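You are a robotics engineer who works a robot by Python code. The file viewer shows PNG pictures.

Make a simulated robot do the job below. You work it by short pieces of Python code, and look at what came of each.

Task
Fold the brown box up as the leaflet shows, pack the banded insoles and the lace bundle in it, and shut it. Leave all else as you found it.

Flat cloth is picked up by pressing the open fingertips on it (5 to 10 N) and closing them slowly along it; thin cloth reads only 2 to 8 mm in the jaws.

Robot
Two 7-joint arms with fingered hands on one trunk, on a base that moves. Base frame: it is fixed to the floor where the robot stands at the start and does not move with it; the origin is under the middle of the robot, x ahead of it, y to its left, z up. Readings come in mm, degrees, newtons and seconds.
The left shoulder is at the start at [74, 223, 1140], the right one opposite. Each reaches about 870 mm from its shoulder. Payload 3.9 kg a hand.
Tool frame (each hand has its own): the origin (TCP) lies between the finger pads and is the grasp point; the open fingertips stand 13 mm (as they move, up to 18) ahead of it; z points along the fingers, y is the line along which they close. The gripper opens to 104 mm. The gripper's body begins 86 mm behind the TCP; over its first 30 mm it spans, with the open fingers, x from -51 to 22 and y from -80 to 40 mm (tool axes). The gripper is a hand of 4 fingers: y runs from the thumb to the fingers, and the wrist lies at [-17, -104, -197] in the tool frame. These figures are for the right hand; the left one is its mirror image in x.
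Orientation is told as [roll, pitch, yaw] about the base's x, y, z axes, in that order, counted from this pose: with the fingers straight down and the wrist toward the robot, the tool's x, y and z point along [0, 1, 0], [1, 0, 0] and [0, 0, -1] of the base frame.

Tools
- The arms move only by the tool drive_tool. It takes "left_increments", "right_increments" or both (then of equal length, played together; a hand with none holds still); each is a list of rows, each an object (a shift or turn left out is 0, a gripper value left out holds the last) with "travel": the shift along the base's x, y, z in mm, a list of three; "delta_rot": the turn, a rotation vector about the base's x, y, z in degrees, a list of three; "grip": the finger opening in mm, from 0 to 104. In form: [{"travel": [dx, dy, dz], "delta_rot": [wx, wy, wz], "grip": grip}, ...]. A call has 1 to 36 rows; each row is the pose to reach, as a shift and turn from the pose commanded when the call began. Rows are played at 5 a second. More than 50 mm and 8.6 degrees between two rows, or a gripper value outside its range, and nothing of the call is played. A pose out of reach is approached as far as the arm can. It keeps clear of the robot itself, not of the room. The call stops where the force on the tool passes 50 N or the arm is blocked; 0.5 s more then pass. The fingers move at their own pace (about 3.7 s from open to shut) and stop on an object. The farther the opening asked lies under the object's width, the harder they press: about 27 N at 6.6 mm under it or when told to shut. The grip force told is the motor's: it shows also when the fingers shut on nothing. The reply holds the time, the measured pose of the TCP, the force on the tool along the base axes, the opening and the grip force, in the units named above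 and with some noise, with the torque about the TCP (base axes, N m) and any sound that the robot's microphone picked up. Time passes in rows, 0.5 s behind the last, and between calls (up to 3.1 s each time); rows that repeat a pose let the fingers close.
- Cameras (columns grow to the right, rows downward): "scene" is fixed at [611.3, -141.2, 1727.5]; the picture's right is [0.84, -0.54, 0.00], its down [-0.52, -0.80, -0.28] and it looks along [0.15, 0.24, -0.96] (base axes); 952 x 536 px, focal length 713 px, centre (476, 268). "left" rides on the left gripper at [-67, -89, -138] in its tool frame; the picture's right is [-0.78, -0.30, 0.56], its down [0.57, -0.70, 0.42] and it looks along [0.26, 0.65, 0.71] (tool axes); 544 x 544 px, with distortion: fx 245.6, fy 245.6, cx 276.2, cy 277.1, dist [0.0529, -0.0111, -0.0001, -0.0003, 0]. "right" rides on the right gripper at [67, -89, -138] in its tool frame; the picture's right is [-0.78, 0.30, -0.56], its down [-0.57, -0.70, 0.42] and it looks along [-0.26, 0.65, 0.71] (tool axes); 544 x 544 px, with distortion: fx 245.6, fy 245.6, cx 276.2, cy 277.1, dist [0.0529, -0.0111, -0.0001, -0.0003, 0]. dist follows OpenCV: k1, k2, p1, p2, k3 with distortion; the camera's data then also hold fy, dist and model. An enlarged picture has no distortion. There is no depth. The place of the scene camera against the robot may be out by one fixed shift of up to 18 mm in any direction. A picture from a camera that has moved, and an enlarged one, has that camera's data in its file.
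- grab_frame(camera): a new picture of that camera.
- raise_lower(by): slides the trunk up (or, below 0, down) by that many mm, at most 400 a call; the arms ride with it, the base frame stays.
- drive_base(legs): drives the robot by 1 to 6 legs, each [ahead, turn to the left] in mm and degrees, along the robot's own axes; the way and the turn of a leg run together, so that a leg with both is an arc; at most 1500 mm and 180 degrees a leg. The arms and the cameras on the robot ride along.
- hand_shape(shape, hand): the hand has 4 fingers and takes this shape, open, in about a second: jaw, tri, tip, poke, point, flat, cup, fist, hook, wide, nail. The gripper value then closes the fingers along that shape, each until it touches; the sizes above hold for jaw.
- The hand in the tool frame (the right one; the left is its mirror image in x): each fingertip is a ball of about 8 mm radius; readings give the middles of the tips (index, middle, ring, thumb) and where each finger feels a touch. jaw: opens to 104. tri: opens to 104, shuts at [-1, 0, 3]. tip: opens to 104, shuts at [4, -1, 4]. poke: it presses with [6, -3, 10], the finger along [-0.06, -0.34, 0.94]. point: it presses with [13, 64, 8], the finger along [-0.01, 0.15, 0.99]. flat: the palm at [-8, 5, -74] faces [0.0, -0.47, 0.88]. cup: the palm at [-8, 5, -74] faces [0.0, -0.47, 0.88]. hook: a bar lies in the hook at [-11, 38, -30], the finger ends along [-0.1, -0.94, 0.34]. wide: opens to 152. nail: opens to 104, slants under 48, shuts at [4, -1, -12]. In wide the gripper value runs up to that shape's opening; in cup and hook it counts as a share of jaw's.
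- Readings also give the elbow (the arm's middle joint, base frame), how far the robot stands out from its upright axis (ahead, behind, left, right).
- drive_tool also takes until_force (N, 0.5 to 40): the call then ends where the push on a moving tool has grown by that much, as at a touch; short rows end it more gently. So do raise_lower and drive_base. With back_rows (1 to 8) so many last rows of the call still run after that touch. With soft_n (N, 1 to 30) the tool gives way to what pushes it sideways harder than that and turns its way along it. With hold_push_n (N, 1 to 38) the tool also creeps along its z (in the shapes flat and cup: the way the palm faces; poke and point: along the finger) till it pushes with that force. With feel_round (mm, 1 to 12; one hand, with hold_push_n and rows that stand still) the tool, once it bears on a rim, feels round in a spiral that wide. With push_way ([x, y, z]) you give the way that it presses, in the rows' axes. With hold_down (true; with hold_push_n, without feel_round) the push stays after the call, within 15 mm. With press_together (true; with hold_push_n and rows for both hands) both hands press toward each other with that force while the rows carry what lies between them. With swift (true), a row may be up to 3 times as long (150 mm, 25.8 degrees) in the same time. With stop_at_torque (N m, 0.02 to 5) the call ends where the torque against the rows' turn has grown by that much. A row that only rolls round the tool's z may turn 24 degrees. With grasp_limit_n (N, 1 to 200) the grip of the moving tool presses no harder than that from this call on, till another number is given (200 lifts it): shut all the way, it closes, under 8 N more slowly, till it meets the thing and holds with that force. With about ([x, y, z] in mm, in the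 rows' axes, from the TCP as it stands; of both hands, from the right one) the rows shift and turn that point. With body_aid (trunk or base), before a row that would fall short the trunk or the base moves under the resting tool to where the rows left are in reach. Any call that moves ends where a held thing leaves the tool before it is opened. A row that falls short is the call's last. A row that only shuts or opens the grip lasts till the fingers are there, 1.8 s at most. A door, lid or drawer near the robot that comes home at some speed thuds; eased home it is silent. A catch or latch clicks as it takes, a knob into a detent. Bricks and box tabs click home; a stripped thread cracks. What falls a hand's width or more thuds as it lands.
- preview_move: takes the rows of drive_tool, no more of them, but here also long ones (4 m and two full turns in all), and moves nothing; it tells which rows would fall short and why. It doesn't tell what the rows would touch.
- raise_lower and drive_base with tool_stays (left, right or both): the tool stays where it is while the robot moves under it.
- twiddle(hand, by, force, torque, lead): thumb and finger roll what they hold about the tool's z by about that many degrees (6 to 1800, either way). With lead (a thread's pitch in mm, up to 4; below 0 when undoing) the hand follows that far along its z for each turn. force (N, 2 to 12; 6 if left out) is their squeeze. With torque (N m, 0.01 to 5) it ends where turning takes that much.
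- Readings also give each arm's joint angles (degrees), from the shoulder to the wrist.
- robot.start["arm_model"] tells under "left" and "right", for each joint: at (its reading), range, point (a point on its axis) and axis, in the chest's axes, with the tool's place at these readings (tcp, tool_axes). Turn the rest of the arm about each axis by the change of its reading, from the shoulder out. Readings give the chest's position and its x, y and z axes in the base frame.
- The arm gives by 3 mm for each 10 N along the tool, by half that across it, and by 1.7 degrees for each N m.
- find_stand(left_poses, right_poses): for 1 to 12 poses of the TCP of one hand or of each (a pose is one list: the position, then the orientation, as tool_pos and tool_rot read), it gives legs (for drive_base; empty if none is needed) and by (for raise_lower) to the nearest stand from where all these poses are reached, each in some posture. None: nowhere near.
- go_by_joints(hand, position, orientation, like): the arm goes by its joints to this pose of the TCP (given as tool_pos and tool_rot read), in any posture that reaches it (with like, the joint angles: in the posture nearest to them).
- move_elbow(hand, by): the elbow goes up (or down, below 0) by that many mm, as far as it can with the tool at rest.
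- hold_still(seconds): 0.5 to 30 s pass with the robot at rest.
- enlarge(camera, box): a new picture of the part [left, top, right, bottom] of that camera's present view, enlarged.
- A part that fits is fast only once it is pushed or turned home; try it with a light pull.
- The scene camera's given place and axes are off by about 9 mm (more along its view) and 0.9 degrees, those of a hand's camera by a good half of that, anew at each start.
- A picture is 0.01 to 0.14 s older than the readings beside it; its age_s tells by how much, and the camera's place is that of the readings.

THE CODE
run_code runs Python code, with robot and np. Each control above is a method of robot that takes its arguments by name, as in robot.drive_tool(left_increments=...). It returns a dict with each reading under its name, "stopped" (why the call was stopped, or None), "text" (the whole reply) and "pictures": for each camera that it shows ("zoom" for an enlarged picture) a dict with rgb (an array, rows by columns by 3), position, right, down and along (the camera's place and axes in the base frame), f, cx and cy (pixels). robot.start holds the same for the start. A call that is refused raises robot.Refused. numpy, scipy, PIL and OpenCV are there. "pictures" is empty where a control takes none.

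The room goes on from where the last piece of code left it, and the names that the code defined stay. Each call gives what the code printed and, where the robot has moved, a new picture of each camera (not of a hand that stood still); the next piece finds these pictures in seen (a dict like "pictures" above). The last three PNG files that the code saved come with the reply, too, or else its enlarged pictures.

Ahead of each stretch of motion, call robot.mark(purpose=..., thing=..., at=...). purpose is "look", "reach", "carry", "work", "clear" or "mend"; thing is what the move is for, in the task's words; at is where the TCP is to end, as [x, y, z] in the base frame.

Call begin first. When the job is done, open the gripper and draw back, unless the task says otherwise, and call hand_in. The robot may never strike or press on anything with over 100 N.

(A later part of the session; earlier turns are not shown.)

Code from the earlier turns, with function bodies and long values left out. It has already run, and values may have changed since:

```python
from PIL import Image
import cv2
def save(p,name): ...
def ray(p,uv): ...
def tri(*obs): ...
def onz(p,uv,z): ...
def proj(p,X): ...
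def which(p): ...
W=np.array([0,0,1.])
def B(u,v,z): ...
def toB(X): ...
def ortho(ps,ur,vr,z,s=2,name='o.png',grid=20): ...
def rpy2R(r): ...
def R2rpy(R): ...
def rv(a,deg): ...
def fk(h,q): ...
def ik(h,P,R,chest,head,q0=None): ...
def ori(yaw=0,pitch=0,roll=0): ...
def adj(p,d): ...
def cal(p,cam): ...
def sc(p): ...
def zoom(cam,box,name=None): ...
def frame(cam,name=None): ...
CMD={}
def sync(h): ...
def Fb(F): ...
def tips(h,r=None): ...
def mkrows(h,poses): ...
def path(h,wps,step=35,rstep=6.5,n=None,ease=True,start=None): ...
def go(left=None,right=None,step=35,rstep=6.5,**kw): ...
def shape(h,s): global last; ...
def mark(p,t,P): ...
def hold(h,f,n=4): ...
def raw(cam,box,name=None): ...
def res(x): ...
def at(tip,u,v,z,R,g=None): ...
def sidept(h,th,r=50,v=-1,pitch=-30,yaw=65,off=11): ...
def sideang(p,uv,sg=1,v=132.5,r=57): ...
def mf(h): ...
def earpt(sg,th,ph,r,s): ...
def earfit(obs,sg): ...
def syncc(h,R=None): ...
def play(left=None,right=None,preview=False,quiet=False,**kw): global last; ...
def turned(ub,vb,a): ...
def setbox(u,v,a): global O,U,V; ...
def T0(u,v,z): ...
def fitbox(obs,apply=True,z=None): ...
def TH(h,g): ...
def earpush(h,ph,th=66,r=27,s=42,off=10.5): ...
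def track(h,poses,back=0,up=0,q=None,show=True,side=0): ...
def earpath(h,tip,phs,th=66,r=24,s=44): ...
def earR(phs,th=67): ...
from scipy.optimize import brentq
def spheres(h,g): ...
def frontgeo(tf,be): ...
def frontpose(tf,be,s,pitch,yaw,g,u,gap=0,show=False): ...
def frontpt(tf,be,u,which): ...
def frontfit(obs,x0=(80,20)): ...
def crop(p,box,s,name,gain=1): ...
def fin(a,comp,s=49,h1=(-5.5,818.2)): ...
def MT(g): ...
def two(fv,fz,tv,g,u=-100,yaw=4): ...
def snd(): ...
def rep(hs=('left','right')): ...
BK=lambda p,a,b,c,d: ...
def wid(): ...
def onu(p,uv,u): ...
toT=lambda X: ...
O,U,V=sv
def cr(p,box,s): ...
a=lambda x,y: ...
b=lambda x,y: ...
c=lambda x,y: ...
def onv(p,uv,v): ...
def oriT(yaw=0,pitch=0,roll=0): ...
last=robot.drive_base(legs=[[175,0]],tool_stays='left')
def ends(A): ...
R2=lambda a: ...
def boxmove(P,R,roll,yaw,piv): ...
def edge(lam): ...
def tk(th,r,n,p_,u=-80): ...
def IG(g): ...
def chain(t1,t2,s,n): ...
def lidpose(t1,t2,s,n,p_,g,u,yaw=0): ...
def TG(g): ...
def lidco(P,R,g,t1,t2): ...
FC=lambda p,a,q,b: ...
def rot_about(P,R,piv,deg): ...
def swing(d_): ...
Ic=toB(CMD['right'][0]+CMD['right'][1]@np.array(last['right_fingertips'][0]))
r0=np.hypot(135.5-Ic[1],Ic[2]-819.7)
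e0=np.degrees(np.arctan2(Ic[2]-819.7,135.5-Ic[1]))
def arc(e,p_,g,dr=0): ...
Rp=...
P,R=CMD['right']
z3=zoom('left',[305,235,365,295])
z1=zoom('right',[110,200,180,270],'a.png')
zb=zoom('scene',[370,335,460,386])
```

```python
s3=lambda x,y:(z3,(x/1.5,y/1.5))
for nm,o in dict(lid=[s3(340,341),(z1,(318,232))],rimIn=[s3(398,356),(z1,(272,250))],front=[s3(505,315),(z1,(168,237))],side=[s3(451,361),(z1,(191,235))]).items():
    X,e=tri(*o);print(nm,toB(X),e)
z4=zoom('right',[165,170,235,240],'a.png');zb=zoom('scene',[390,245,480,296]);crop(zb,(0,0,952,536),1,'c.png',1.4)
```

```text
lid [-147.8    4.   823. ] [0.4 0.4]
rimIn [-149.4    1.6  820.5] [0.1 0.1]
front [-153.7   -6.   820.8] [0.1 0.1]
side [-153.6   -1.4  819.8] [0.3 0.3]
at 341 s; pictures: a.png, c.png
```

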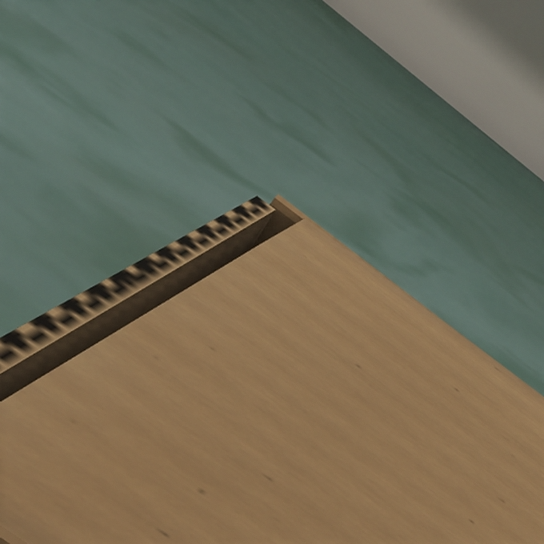

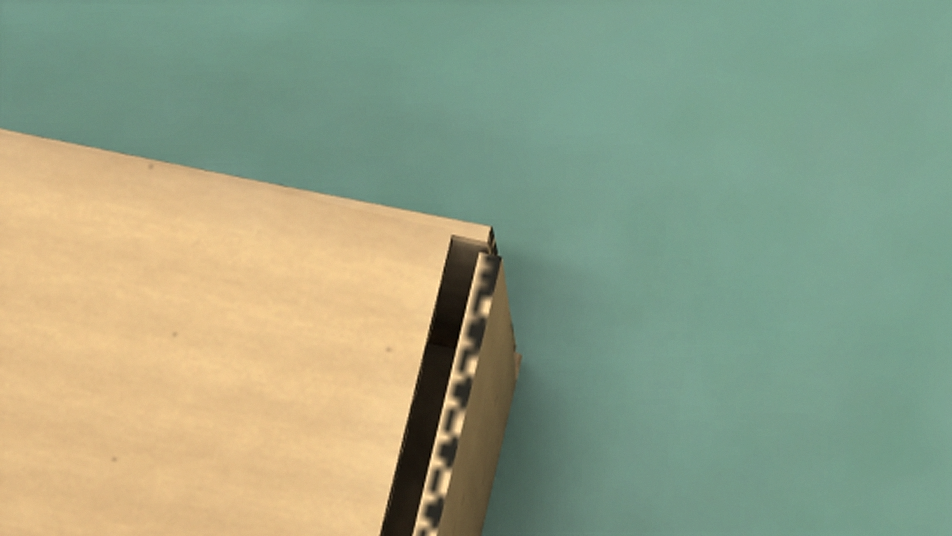

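```python
P,R=CMD['right']
play(right=[(P-W*d-V*d*0.08,R,None) for d in np.arange(3,37,3)],until_force=26)
z1=zoom('right',[110,195,190,275],'a.png');z3=zoom('left',[305,235,365,295]);crop(z3,(0,0,544,544),1.5,'b.png',1.8)
```

```text
t 343.1 stopped: stopped in row 8 (right hand): the force on the tool changed by as much as was asked; the commanded pose now lies on the row's line, as far along as the tool got {}
  left tcp [-225.5   58.3  848.7] rpy [ -0.1 -25.  -90.6] F [ 0.6 -0.1  0.1] gap 25.3 0.1 q [ -6  48   6 120 109 -81 -65]
    tips [-205.1   49.   852.9] [-206.5   69.   853.9] [-207.    89.4  857.2] [-243.4   58.6  837.6]
  right tcp [-42.5   0.5 819.8] rpy [  0.1 -30.6  -1.4] F [ 1.1  3.7 13.5] gap 47.7 0.2 q [  51   30 -110  127  -26 -110  113]
    tips [-52.2  29.9 832.2] [-30.1  29.9 830.8] [-10.1  29.4 836.9] [-42.8 -26.8 799.6]
    touch None [-29.8  32.4 823.2] None None
at 343 s; pictures: scene, a.png, b.png
```

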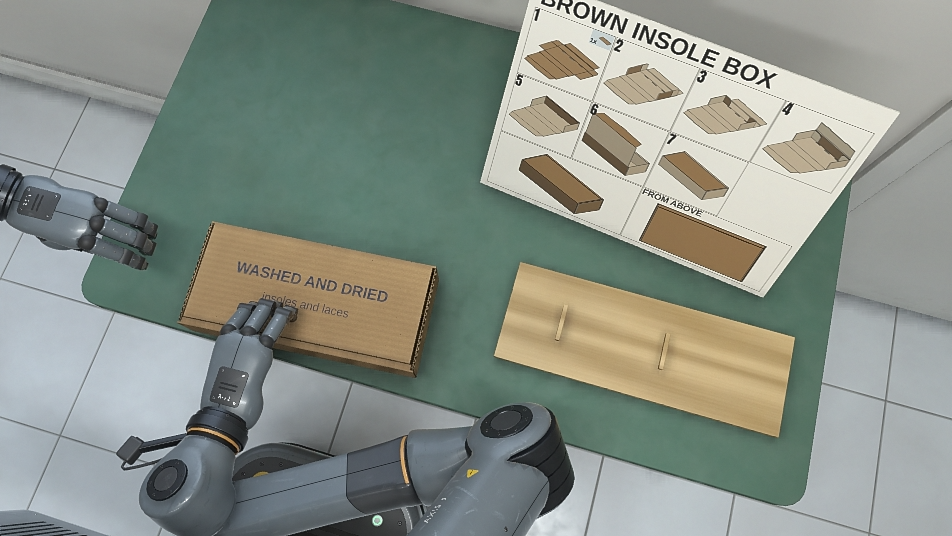

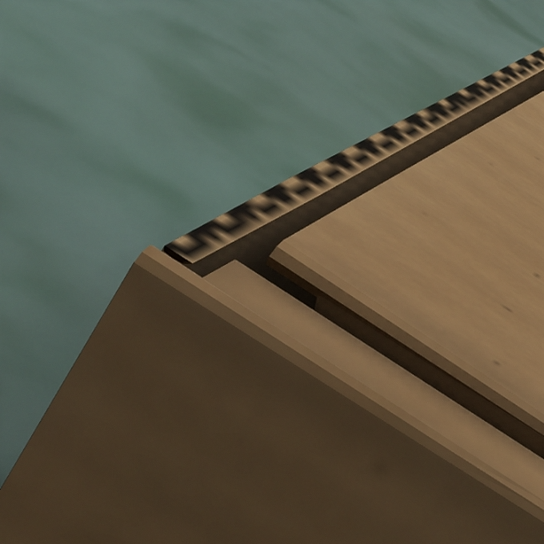

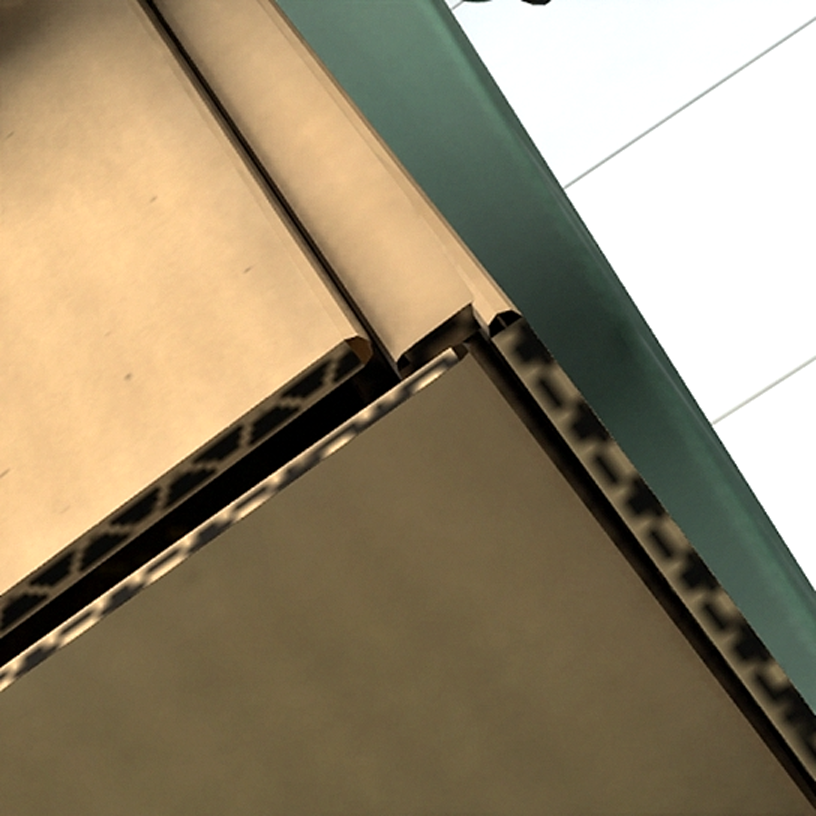

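```python
Pa,Ra,_=arc(7.5,-26,52);print(toB(Pa),toB(CMD['right'][0]))
Pu=Pa-W*4.5-V*2
mark('mend','lid of the brown box',Pu-W*5)
play(right=path('right',[(Pu,Ra,None)],step=4)+[(Pu,Ra,None)]*7)
z1=zoom('right',[110,195,190,275],'a.png');z3=zoom('left',[315,245,355,285]);crop(z3,(0,0,544,544),1.5,'b.png',4)
```

```text
[-41.9  -1.2 823. ] [-42.   -1.9 814.2]
t 345.2 stopped: None {'left_mean force': [-0.23, -0.1, -0.02], 'right_mean force': [0.12, 0.36, 4.45]}
  left tcp [-225.6   58.5  848.4] rpy [ -0.1 -25.  -90.6] F [-0.7  0.8 -0.5] gap 25.3 0.1 q [ -6  48   6 120 109 -81 -65]
    tips [-205.3   49.3  852.6] [-206.6   69.2  853.6] [-207.2   89.7  856.9] [-243.6   58.9  837.3]
  right tcp [-42.8  -1.5 818.9] rpy [  0.1 -29.4  -1.3] F [ 0.7 -1.1  2.4] gap 50.7 0.1 q [  51   31 -109  128  -25 -109  113]
    tips [-52.5  29.7 831.6] [-30.8  28.8 831.5] [-10.4  27.8 835.4] [-43.  -29.2 799.3]
    touch None [-30.   33.3 823.3] None None
at 345 s; pictures: scene, a.png, b.png
```

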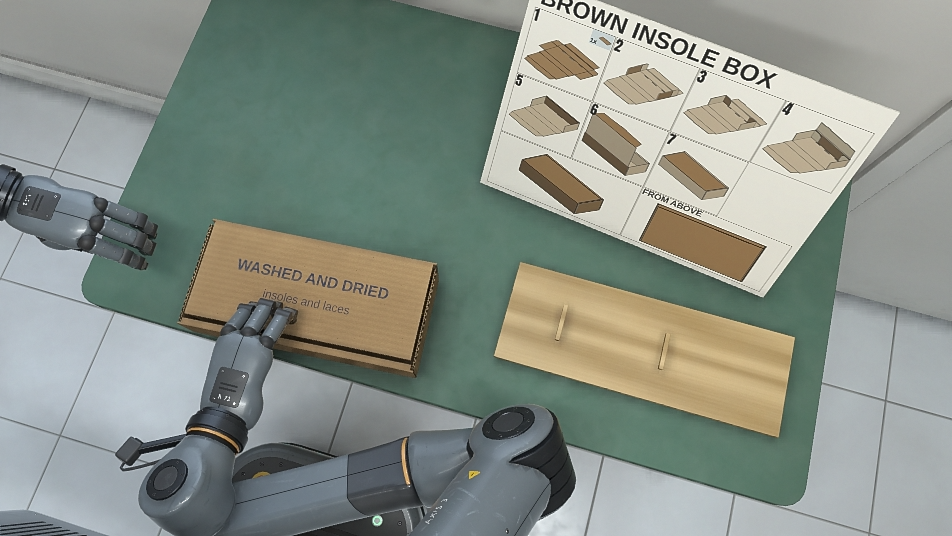

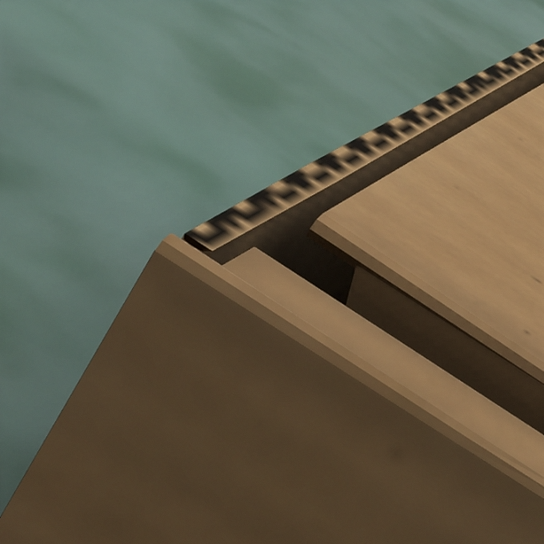

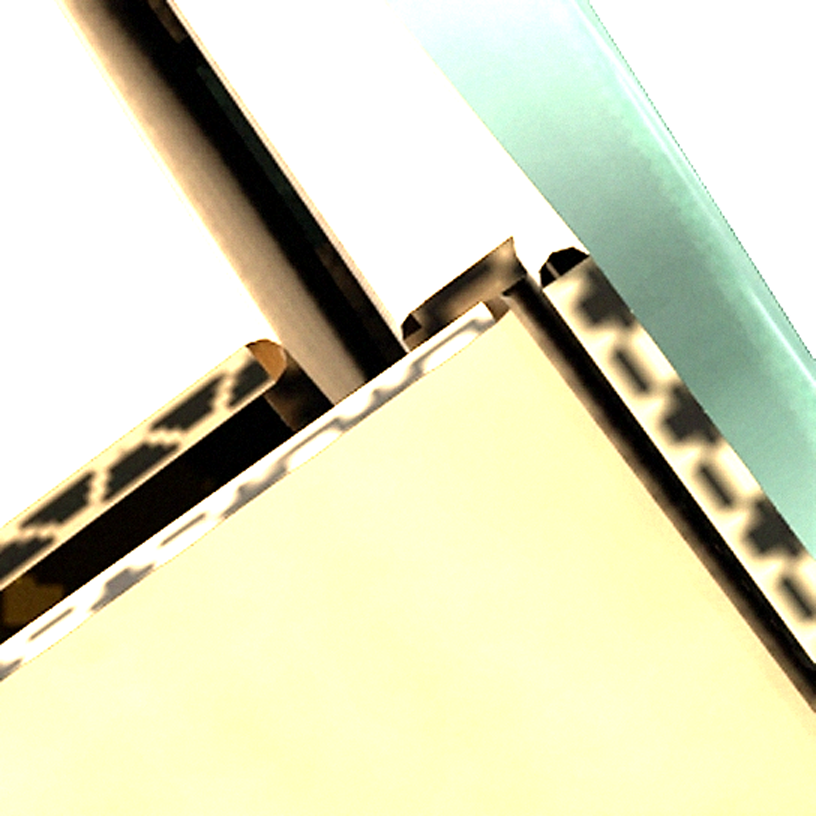

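```python
zs_=[zoom('left',[300,222,350,272]) for _ in range(4)];z3=zs_[0]
a_=np.mean([np.asarray(z['rgb']).astype(float) for z in zs_],0);a_=(255*(a_/255)**0.42).astype(np.uint8)
Image.fromarray(cv2.resize(a_,None,fx=1.8,fy=1.8,interpolation=cv2.INTER_CUBIC)).save('b.png')
zb=zoom('scene',[160,200,460,390],'a.png')
print(toB(z3['position']))
```

```text
[-365.7   -7.6  934.9]
at 345 s; pictures: b.png, a.png
```

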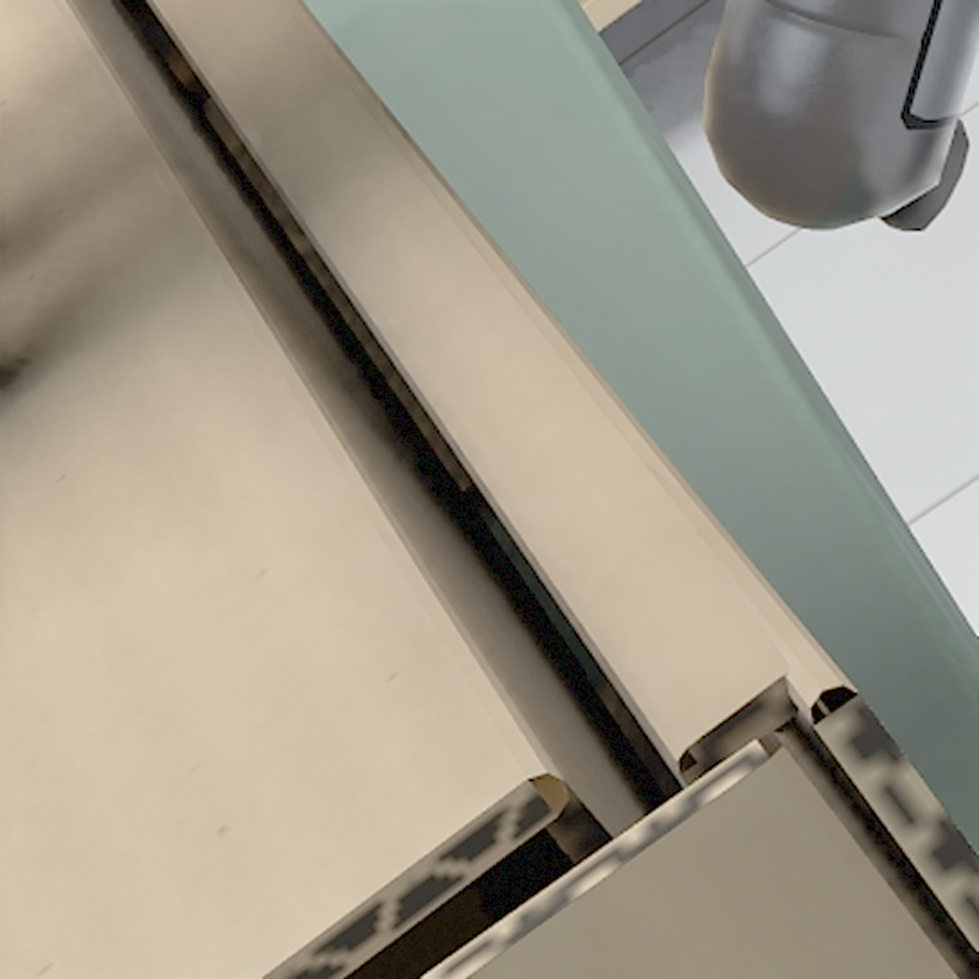

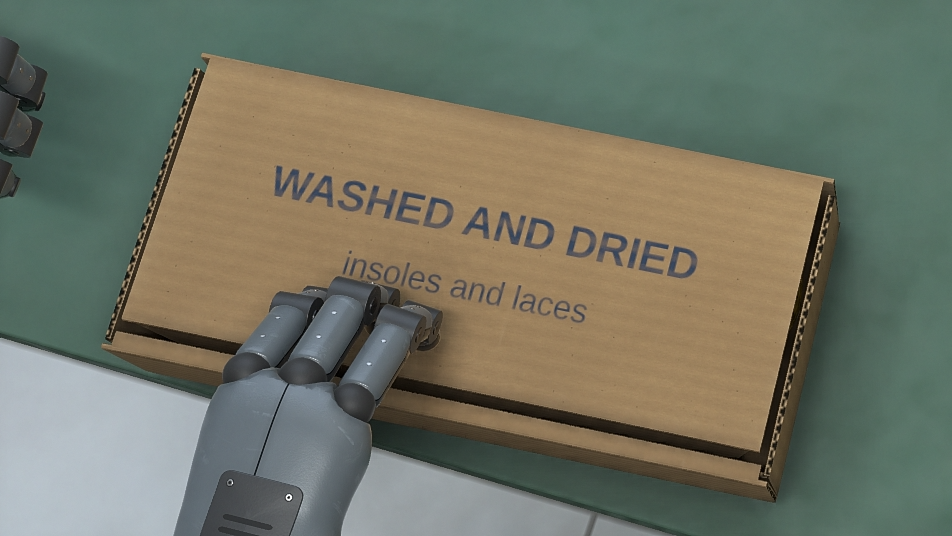

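```python
zc=zoom('scene',[165,295,245,340]);zd=zoom('scene',[380,345,460,390])
Image.fromarray(np.vstack([np.asarray(zc['rgb']),np.asarray(zd['rgb'])]).astype(np.uint8)).save('a.png')
s3=lambda x,y:(z3,(x/1.8,y/1.8))
for nm,uv,z in (('rim in',(165,0),819.5),('rim in',(472,490),819.5),('rim in',(680,778),819.5),('rim out',(305,0),819.5),('rim out',(857,692),819.5),('lid front',(80,0),821.5),('lid front',(566,790),821.5),('floor vis front',(400,385),762.2),('floor vis back',(385,390),762.2),('slot far end',(463,490),762.2),('green front',(560,612),759.2),('green back',(545,618),759.2),('slot near end',(603,690),762.2),('floor front',(640,722),762.2),('floor back',(622,732),762.2),('tuck far corner',(200,95),770)):
    print(nm,toB(onz(*s3(*uv),z)))
```

```text
rim in [  3.6   3.8 819.5]
rim in [-106.5    3.3  819.5]
rim in [-149.6    2.   819.5]
rim out [-17.5  -4.8 819.5]
rim out [-152.9   -7.2  819.5]
lid front [ 11.1   9.2 821.5]
lid front [-147.5    6.8  821.5]
floor vis front [ 50.7   9.3 762.2]
floor vis back [ 51.9  10.7 762.2]
slot far end [ 23.3   9.4 762.2]
green front [ -1.3   8.1 759.2]
green back [ -0.6   9.4 759.2]
slot near end [-23.3   8.2 762.2]
floor front [-31.3   7.1 762.2]
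floor back [-30.9   8.6 762.2]
tuck far corner [128.3  10.6 770. ]
at 345 s; pictures: a.png
```

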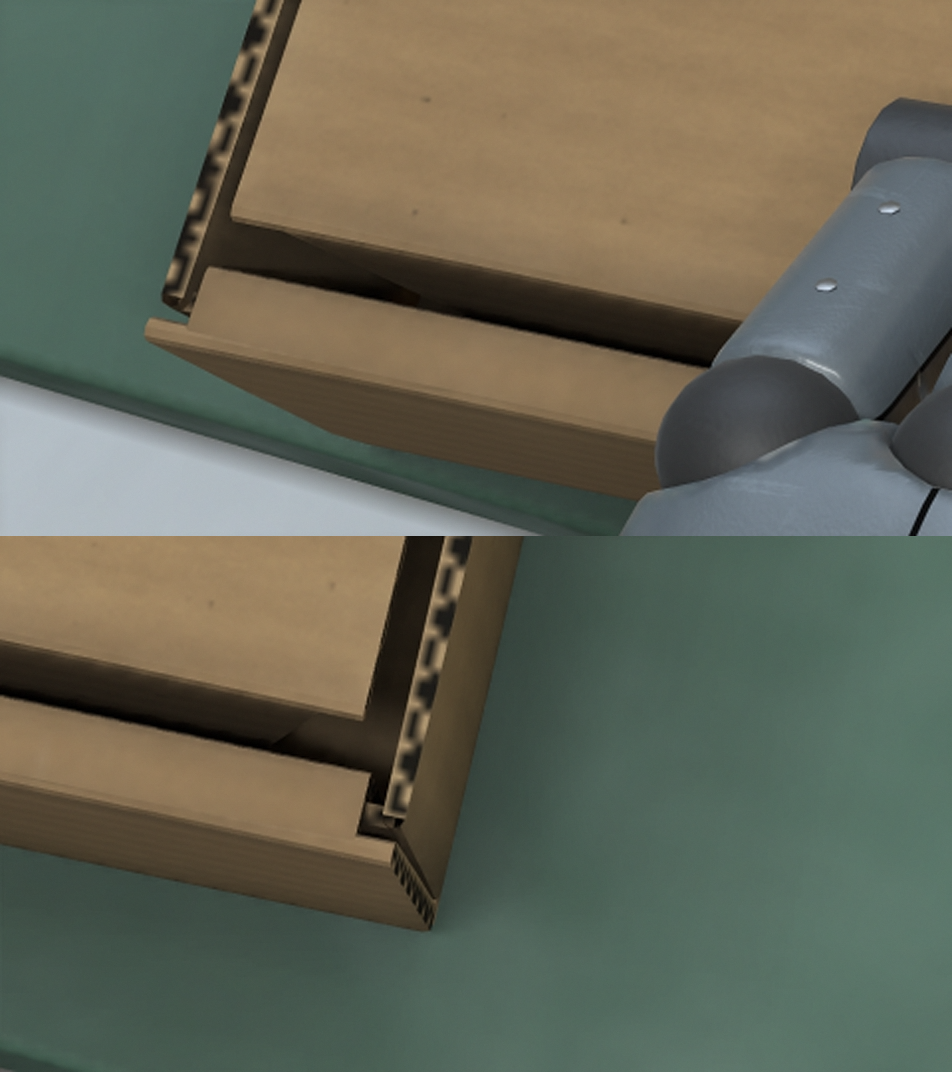

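```python
def MG(g): return np.array([-11,8+g/2,4.2])
Mc=toB(CMD['right'][0]+CMD['right'][1]@MG(51));print(Mc)
def mid(v,z,p_,g): return at(MG(g),Mc[0],v,z,ori(-.6,p_),g)
Rp=[mid(Mc[1],Mc[2]+1,-29,58),mid(Mc[1],Mc[2]+2,-31,65),mid(Mc[1],Mc[2]+3,-33,72),mid(Mc[1],Mc[2]+3.5,-34,79),mid(Mc[1],Mc[2]+3.5,-34,79)]
play(right=Rp)
def gapview():
    global z3
    zs_=[zoom('left',[298,220,354,276]) for _ in range(4)];z3=zs_[0]
    a_=np.mean([np.asarray(z['rgb']).astype(float) for z in zs_],0);a_=(255*(a_/255)**0.42).astype(np.uint8)
    Image.fromarray(cv2.resize(a_,None,fx=1.8,fy=1.8,interpolation=cv2.INTER_CUBIC)).save('b.png')
gapview();print(last['right_fingertips'],last.get('right_touch'))
```

```text
[-30.5  28.6 829.4]
t 346.7 stopped: None {}
  left tcp [-225.8   57.9  848. ] rpy [ -0.1 -25.  -90.6] F [-0.7  0.4  0.3] gap 25.3 0.0 q [ -6  48   6 120 109 -81 -65]
    tips [-205.5   48.7  852.2] [-206.8   68.6  853.2] [-207.4   89.   856.5] [-243.8   58.3  836.9]
  right tcp [-43.5 -10.7 809. ] rpy [  0.6 -37.2  -1.5] F [ 0.4 -0.1  1.1] gap 80.5 0.1 q [  44   29 -111  121  -39 -110  111]
    tips [-53.4  30.7 836.3] [-31.8  29.5 834.5] [ -8.7  25.7 837.1] [-44.  -46.3 777.8]
    touch [-53.9  30.6 828. ] [-31.1  28.6 827.5] None None
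[[10.9, 49.3, 3.2], [-10.7, 47.7, 4.1], [-33.9, 46.7, -0.2], [-0.5, -47.2, 3.4]] [[11.3, 44.2, 9.8], [-11.5, 42.8, 9.1], None, None]
at 347 s; pictures: scene, right, b.png
```

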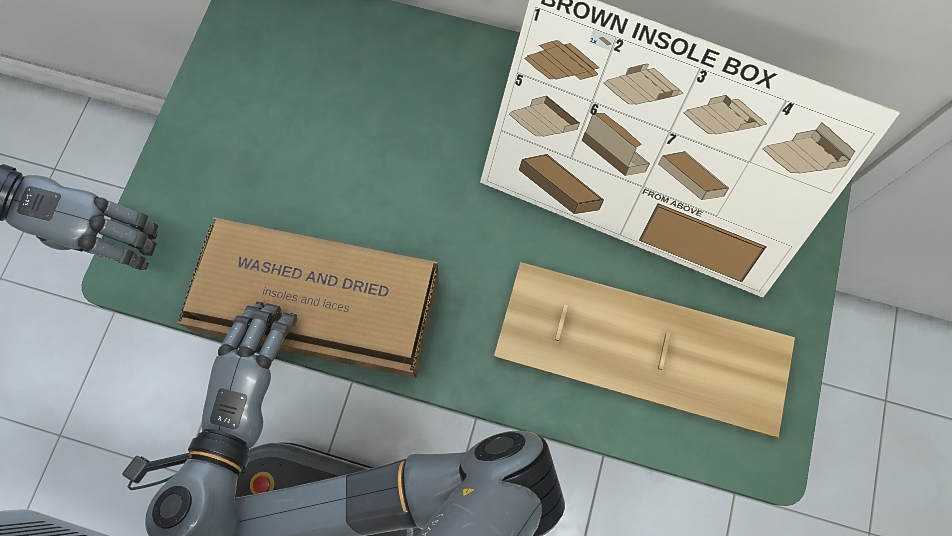

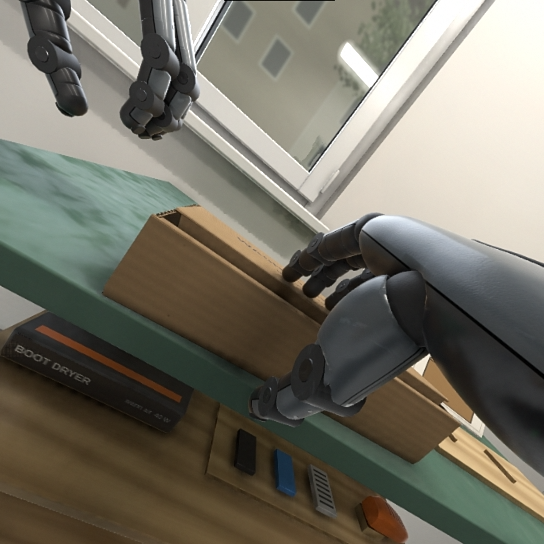

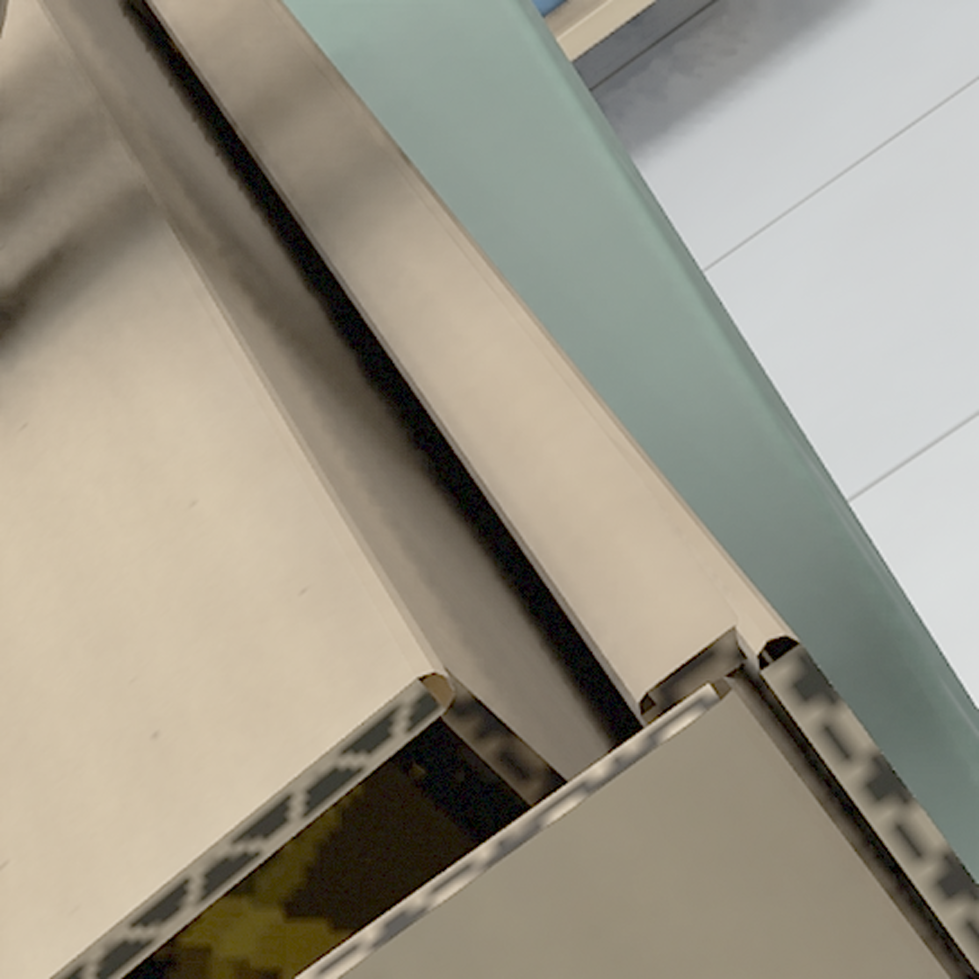

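```python
fitbox(FC(zc,(146,330),zd,(455,925-536)))
def lean(a,b):
    n=np.cross(ray(*s3(*a))[1],ray(*s3(*b))[1]);return brentq(lambda p_:n@(0.237*U-np.sin(np.radians(p_))*V-np.cos(np.radians(p_))*W),-40,40)
print('lean outer',lean((458,683),(570,780)),'inner',lean((440,716),(533,806)))
print('lid corner',onu(*s3(425,675),-147.5),onu(*s3(454,690),-147.5),'rim in',toB(onz(*s3(640,712),819.5)))
zb=zoom('scene',[160,200,460,390],'a.png')
```

```text
box shift [ 3.6 -4. ] turn 0.11 res [5.3 5.3]
lean outer 7.740617439365811 inner 4.937213097327539
lid corner [-147.5   14.7  827.9] [-147.5   14.   826.1] rim in [-150.2    6.5  819.5]
at 347 s; pictures: a.png
```

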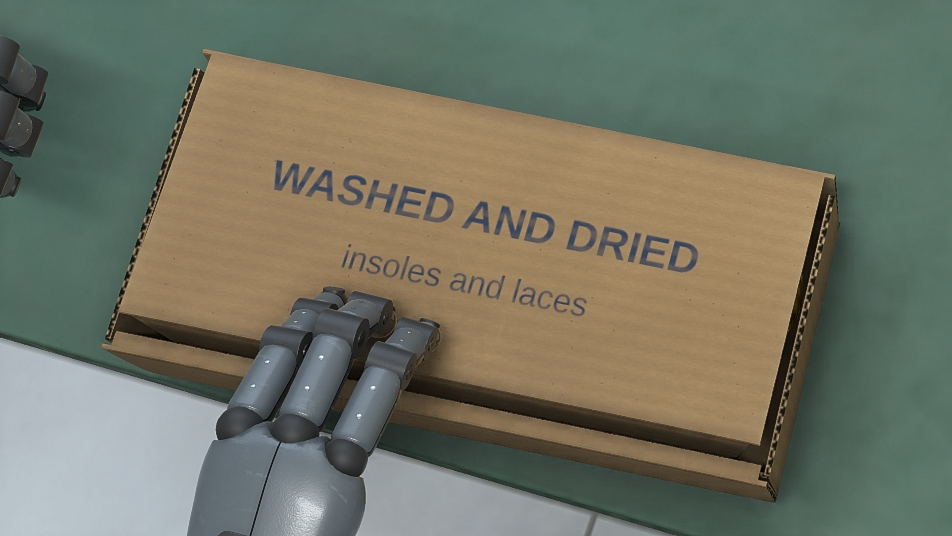

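```python
P,R=CMD['right']
dv=[(2,0),(4,.5),(5.5,1.5),(6.5,2.5),(7,4),(7.5,5.5),(8,7),(8.5,9),(9,11.5),(9.5,14),(10,17),(10.5,20),(11,23),(11.5,26),(12,29),(12,32)]
mark('work','lid of the brown box',P-V*7-W*7)
play(right=[(P-V*a-W*b,R,None) for a,b in dv],until_force=20)
gapview();z1=zoom('right',[115,175,205,265],'a.png')
```

```text
t 350.2 stopped: stopped in row 15 (right hand): the force on the tool changed by as much as was asked; the commanded pose now lies on the row's line, as far along as the tool got {'heard': 'click'}
  left tcp [-229.1   62.   848.3] rpy [ -0.1 -25.  -90.7] F [-0.6  0.8  0.6] gap 25.3 0.1 q [ -6  48   6 120 109 -81 -65]
    tips [-208.8   52.7  852.5] [-210.1   72.6  853.5] [-210.6   93.1  856.8] [-247.1   62.4  837.2]
  right tcp [-46.5 -19.5 800.9] rpy [  1.1 -40.3  -2.1] F [0.2 3.7 9.8] gap 78.8 0.1 q [  26   30 -101  116  -56 -100  102]
    tips [-55.7  17.2 827.3] [-34.   18.5 828.5] [-11.2  14.8 830.1] [-47.3 -53.3 767.8]
    touch [-56.   18.  820.3] [-30.9  22.9 821.2] None None
SOUND ['heard: click']
at 350 s; pictures: scene, right, b.png, a.png
```

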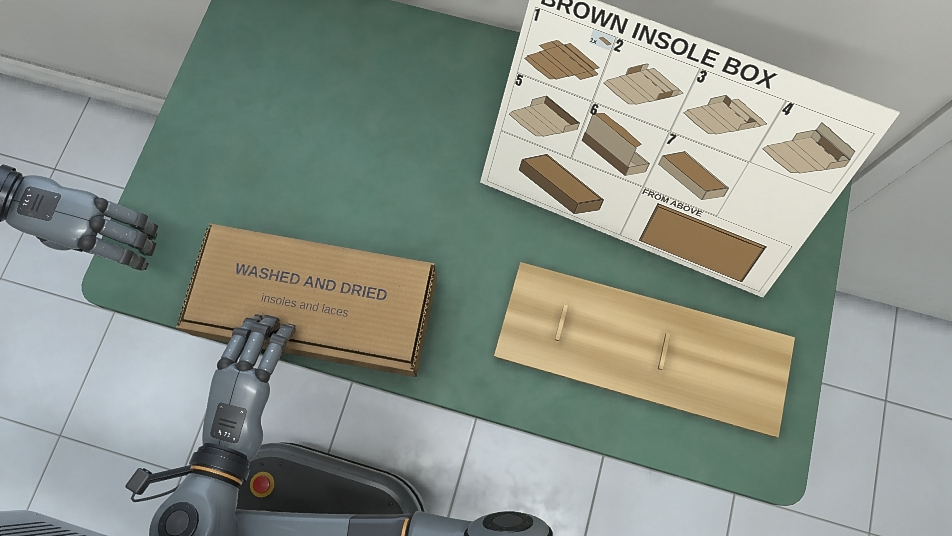

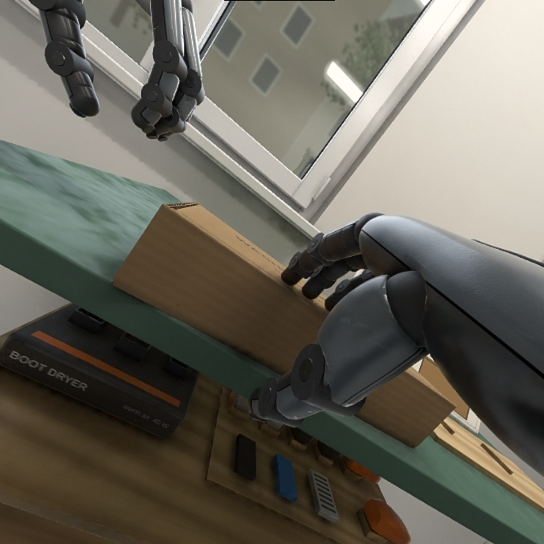

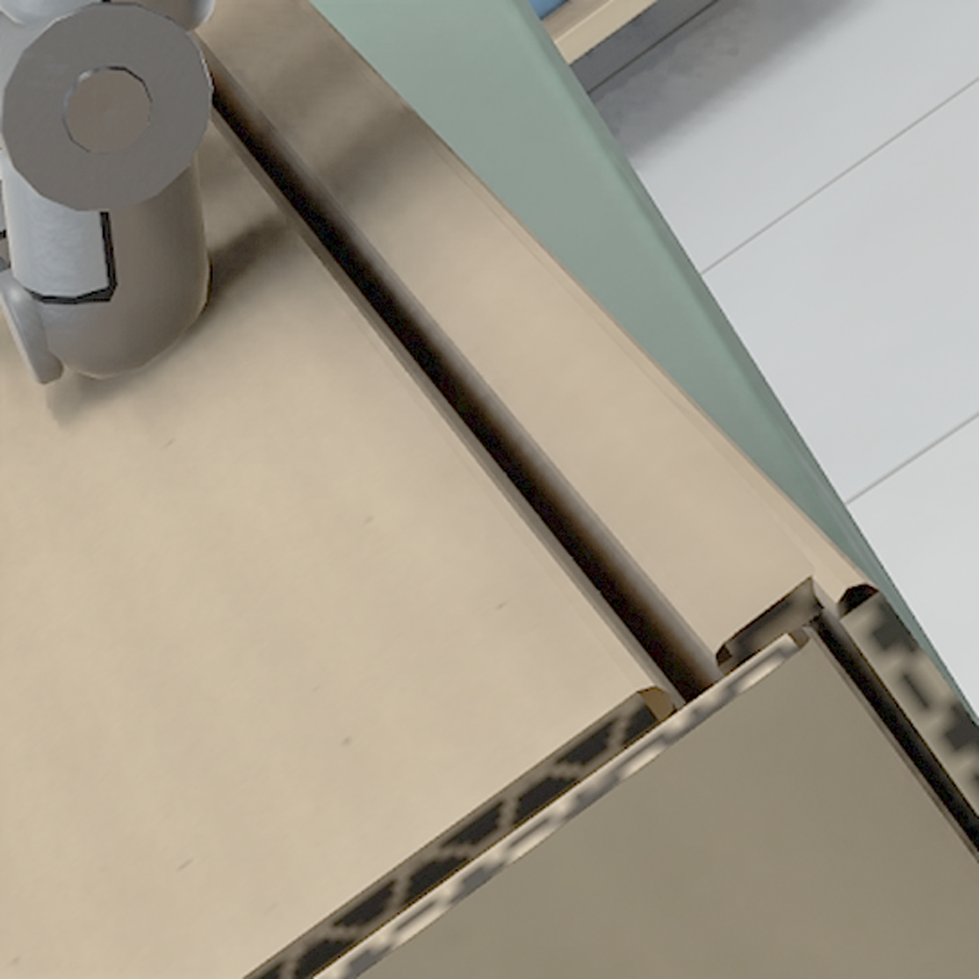

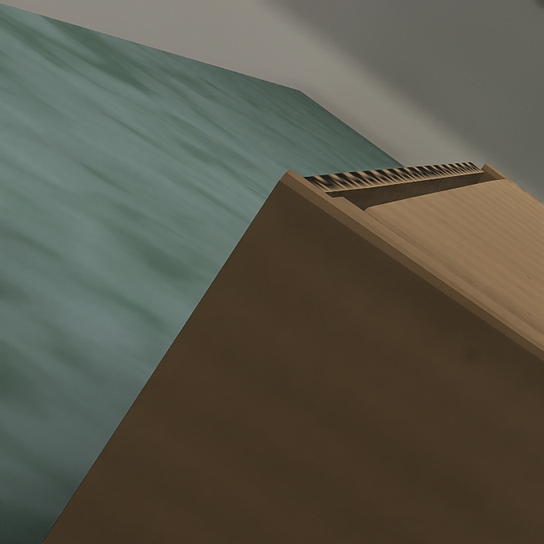

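```python
P,R=CMD['right'];print(toB(P),toB(P+R@MG(79)))
Pn,Rn,_=at(MG(79),-32,24,843,ori(-.6,-33),79)
mark('clear','lid of the brown box',Pn)
go(right=[(P+W*8+V*2,R,None),(Pn,Rn,None)],step=5)
gapview();zb=zoom('scene',[160,200,460,390],'a.png')
```

```text
[-46.3 -20.  796.5] [-34.8  21.6 819.6]
t 351.8 stopped: None {}
  left tcp [-229.2   62.3  848.3] rpy [ -0.1 -25.  -90.7] F [ 0.9 -0.1 -0.4] gap 25.3 0.1 q [ -6  48   6 120 109 -81 -65]
    tips [-208.9   53.1  852.5] [-210.2   73.   853.5] [-210.7   93.4  856.8] [-247.2   62.8  837.2]
  right tcp [-44.3 -16.2 819.5] rpy [  0.7 -38.   -1.7] F [ 0.8 -0.8 -0.4] gap 80.0 0.1 q [ 24  32 -97 121 -56 -99  97]
    tips [-54.2  23.5 844.3] [-32.1  23.  845.6] [ -9.6  20.5 849.2] [-44.9 -51.3 787.8]
at 352 s; pictures: scene, right, b.png, a.png
```

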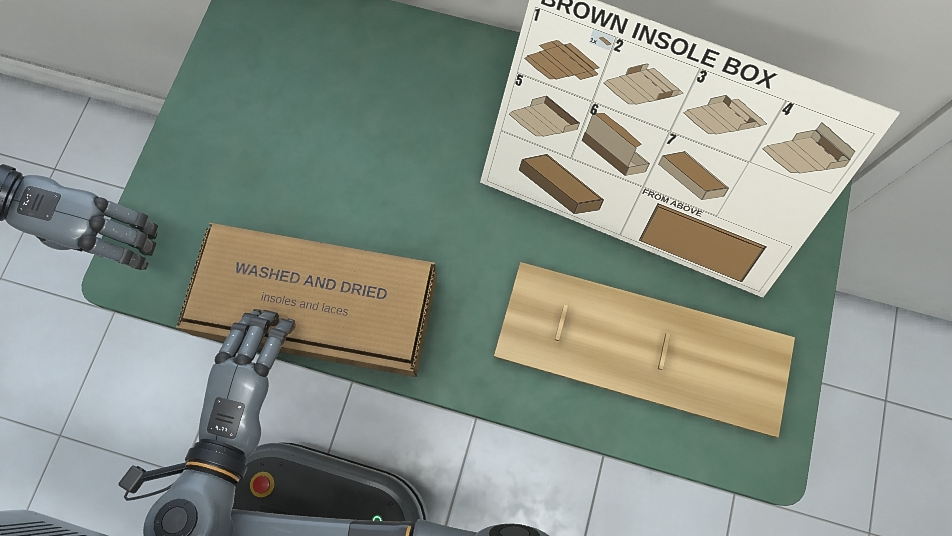

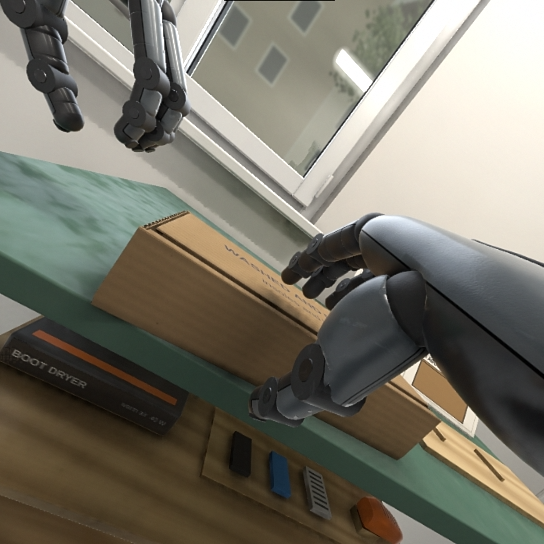

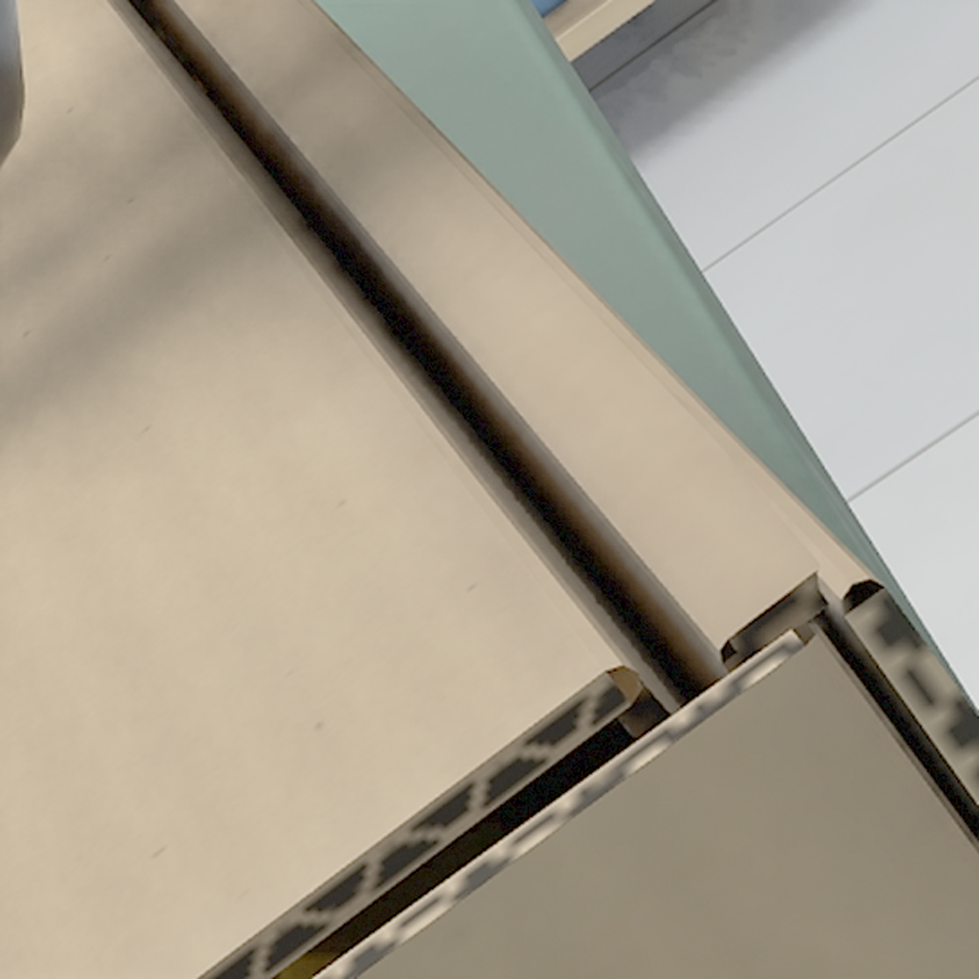

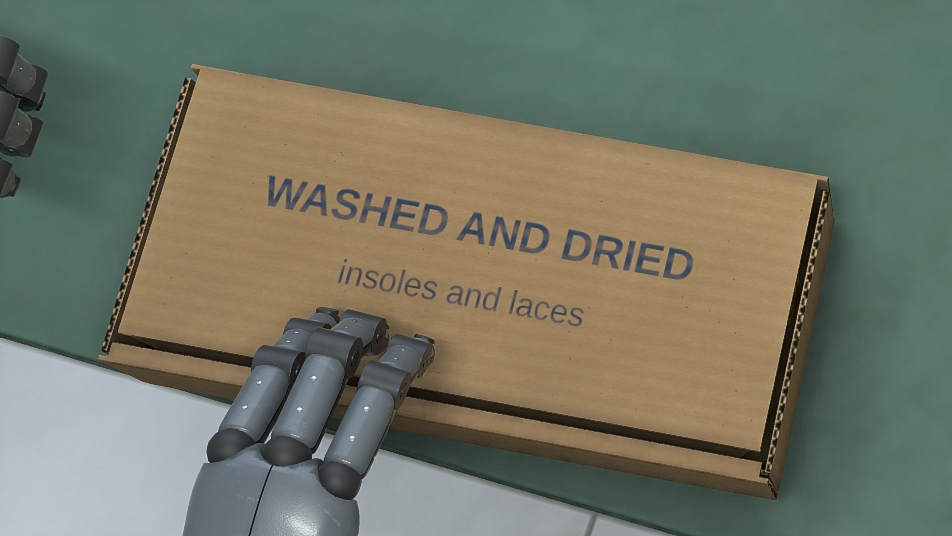

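```python
P,R=CMD['right']
w1=[(P+V*30,R,None),(P+V*60,R,None)]
wr=[(P+V*35+W*15,R,88),(B(60,-90,900),ori(5,-32),104)]
wl=[(B(-290,-20,900),ori(-70,-22),104)]
play(right=path('right',w1,step=9)+path('right',wr,start=(w1[-1][0],R,79)),preview=True);go(left=wl,preview=True)
mark('work','brown box',w1[-1][0])
go(right=w1,step=9)
```

```text
preview: ["right hand would fall short: row 11, 12, 13, 14, 15 (row 11: the arm would meet the robot's body; short by 4.0 mm and 0.0 degrees; the last pose is in reach with the trunk moved by 100.0 mm; with body_aid the robot looks for a place from which the rows are in reach)"]
preview: ['every row is in reach']
t 353.8 stopped: None {}
  left tcp [-229.2   62.3  848.1] rpy [ -0.1 -25.  -90.7] F [-0.2 -0.5  0.1] gap 25.3 0.0 q [ -6  48   6 120 109 -81 -65]
    tips [-208.9   53.1  852.3] [-210.2   73.   853.3] [-210.7   93.4  856.6] [-247.2   62.8  837. ]
  right tcp [-41.9  43.2 821. ] rpy [  0.8 -38.1  -1.9] F [-0.8 -0.4  0.7] gap 78.0 0.1 q [ 28  32 -91 118 -49 -92  97]
    tips [-51.8  82.  847.4] [-29.9  83.8 847.3] [ -7.1  79.8 850.7] [-44.3   6.8 788.4]
    touch None [-30.   81.2 840.7] None [-43.9  14.2 788.6]
at 354 s; pictures: scene, right
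```

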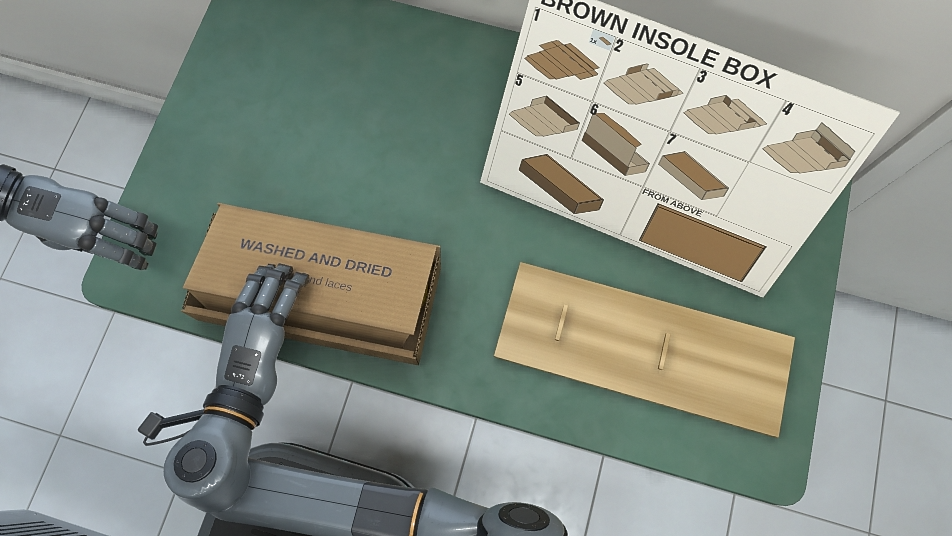

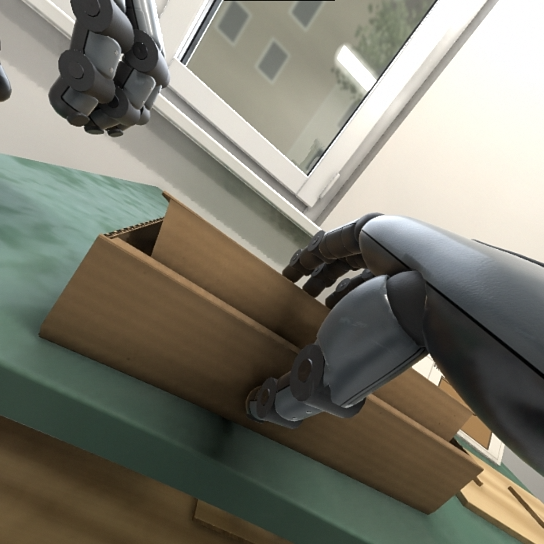

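```python
print([l for l in last['text'].split('\n') if 'hear' in l or 'stop' in l])
def still(s):
    global last
    last=robot.hold_still(seconds=s);k=[k for k in last if 'right' in k and 'force' in k and 'grasp' not in k]
    print(last['clock'],{x:Fb(np.array(last[x])).round(2).tolist() for x in k},last.get('heard'))
still(3)
z3=zoom('left',[220,150,380,310],'b.png');zb=zoom('scene',[160,190,460,380],'a.png');rep(('right',))
```

```text
[]
356.8 {'right_ft_force': [-0.5, 0.35, 1.3], 'right_mean force': [0.11, -0.3, 0.62]} None
t 356.8 stopped: None {'left_mean force': [0.04, -0.04, 0.01], 'right_mean force': [-0.14, -0.29, 0.62]}
  right tcp [-41.6  43.2 819.2] rpy [  0.8 -38.   -1.8] F [-0.5  0.3  1.3] gap 73.7 0.1 q [ 28  32 -91 118 -49 -92  97]
    tips [-51.8  80.3 843.2] [-29.2  81.3 843.7] [ -7.5  75.  844.5] [-42.4   9.5 788.7]
    touch None None [ -7.6  73.5 838.2] None
at 357 s; pictures: scene, right, b.png, a.png
```

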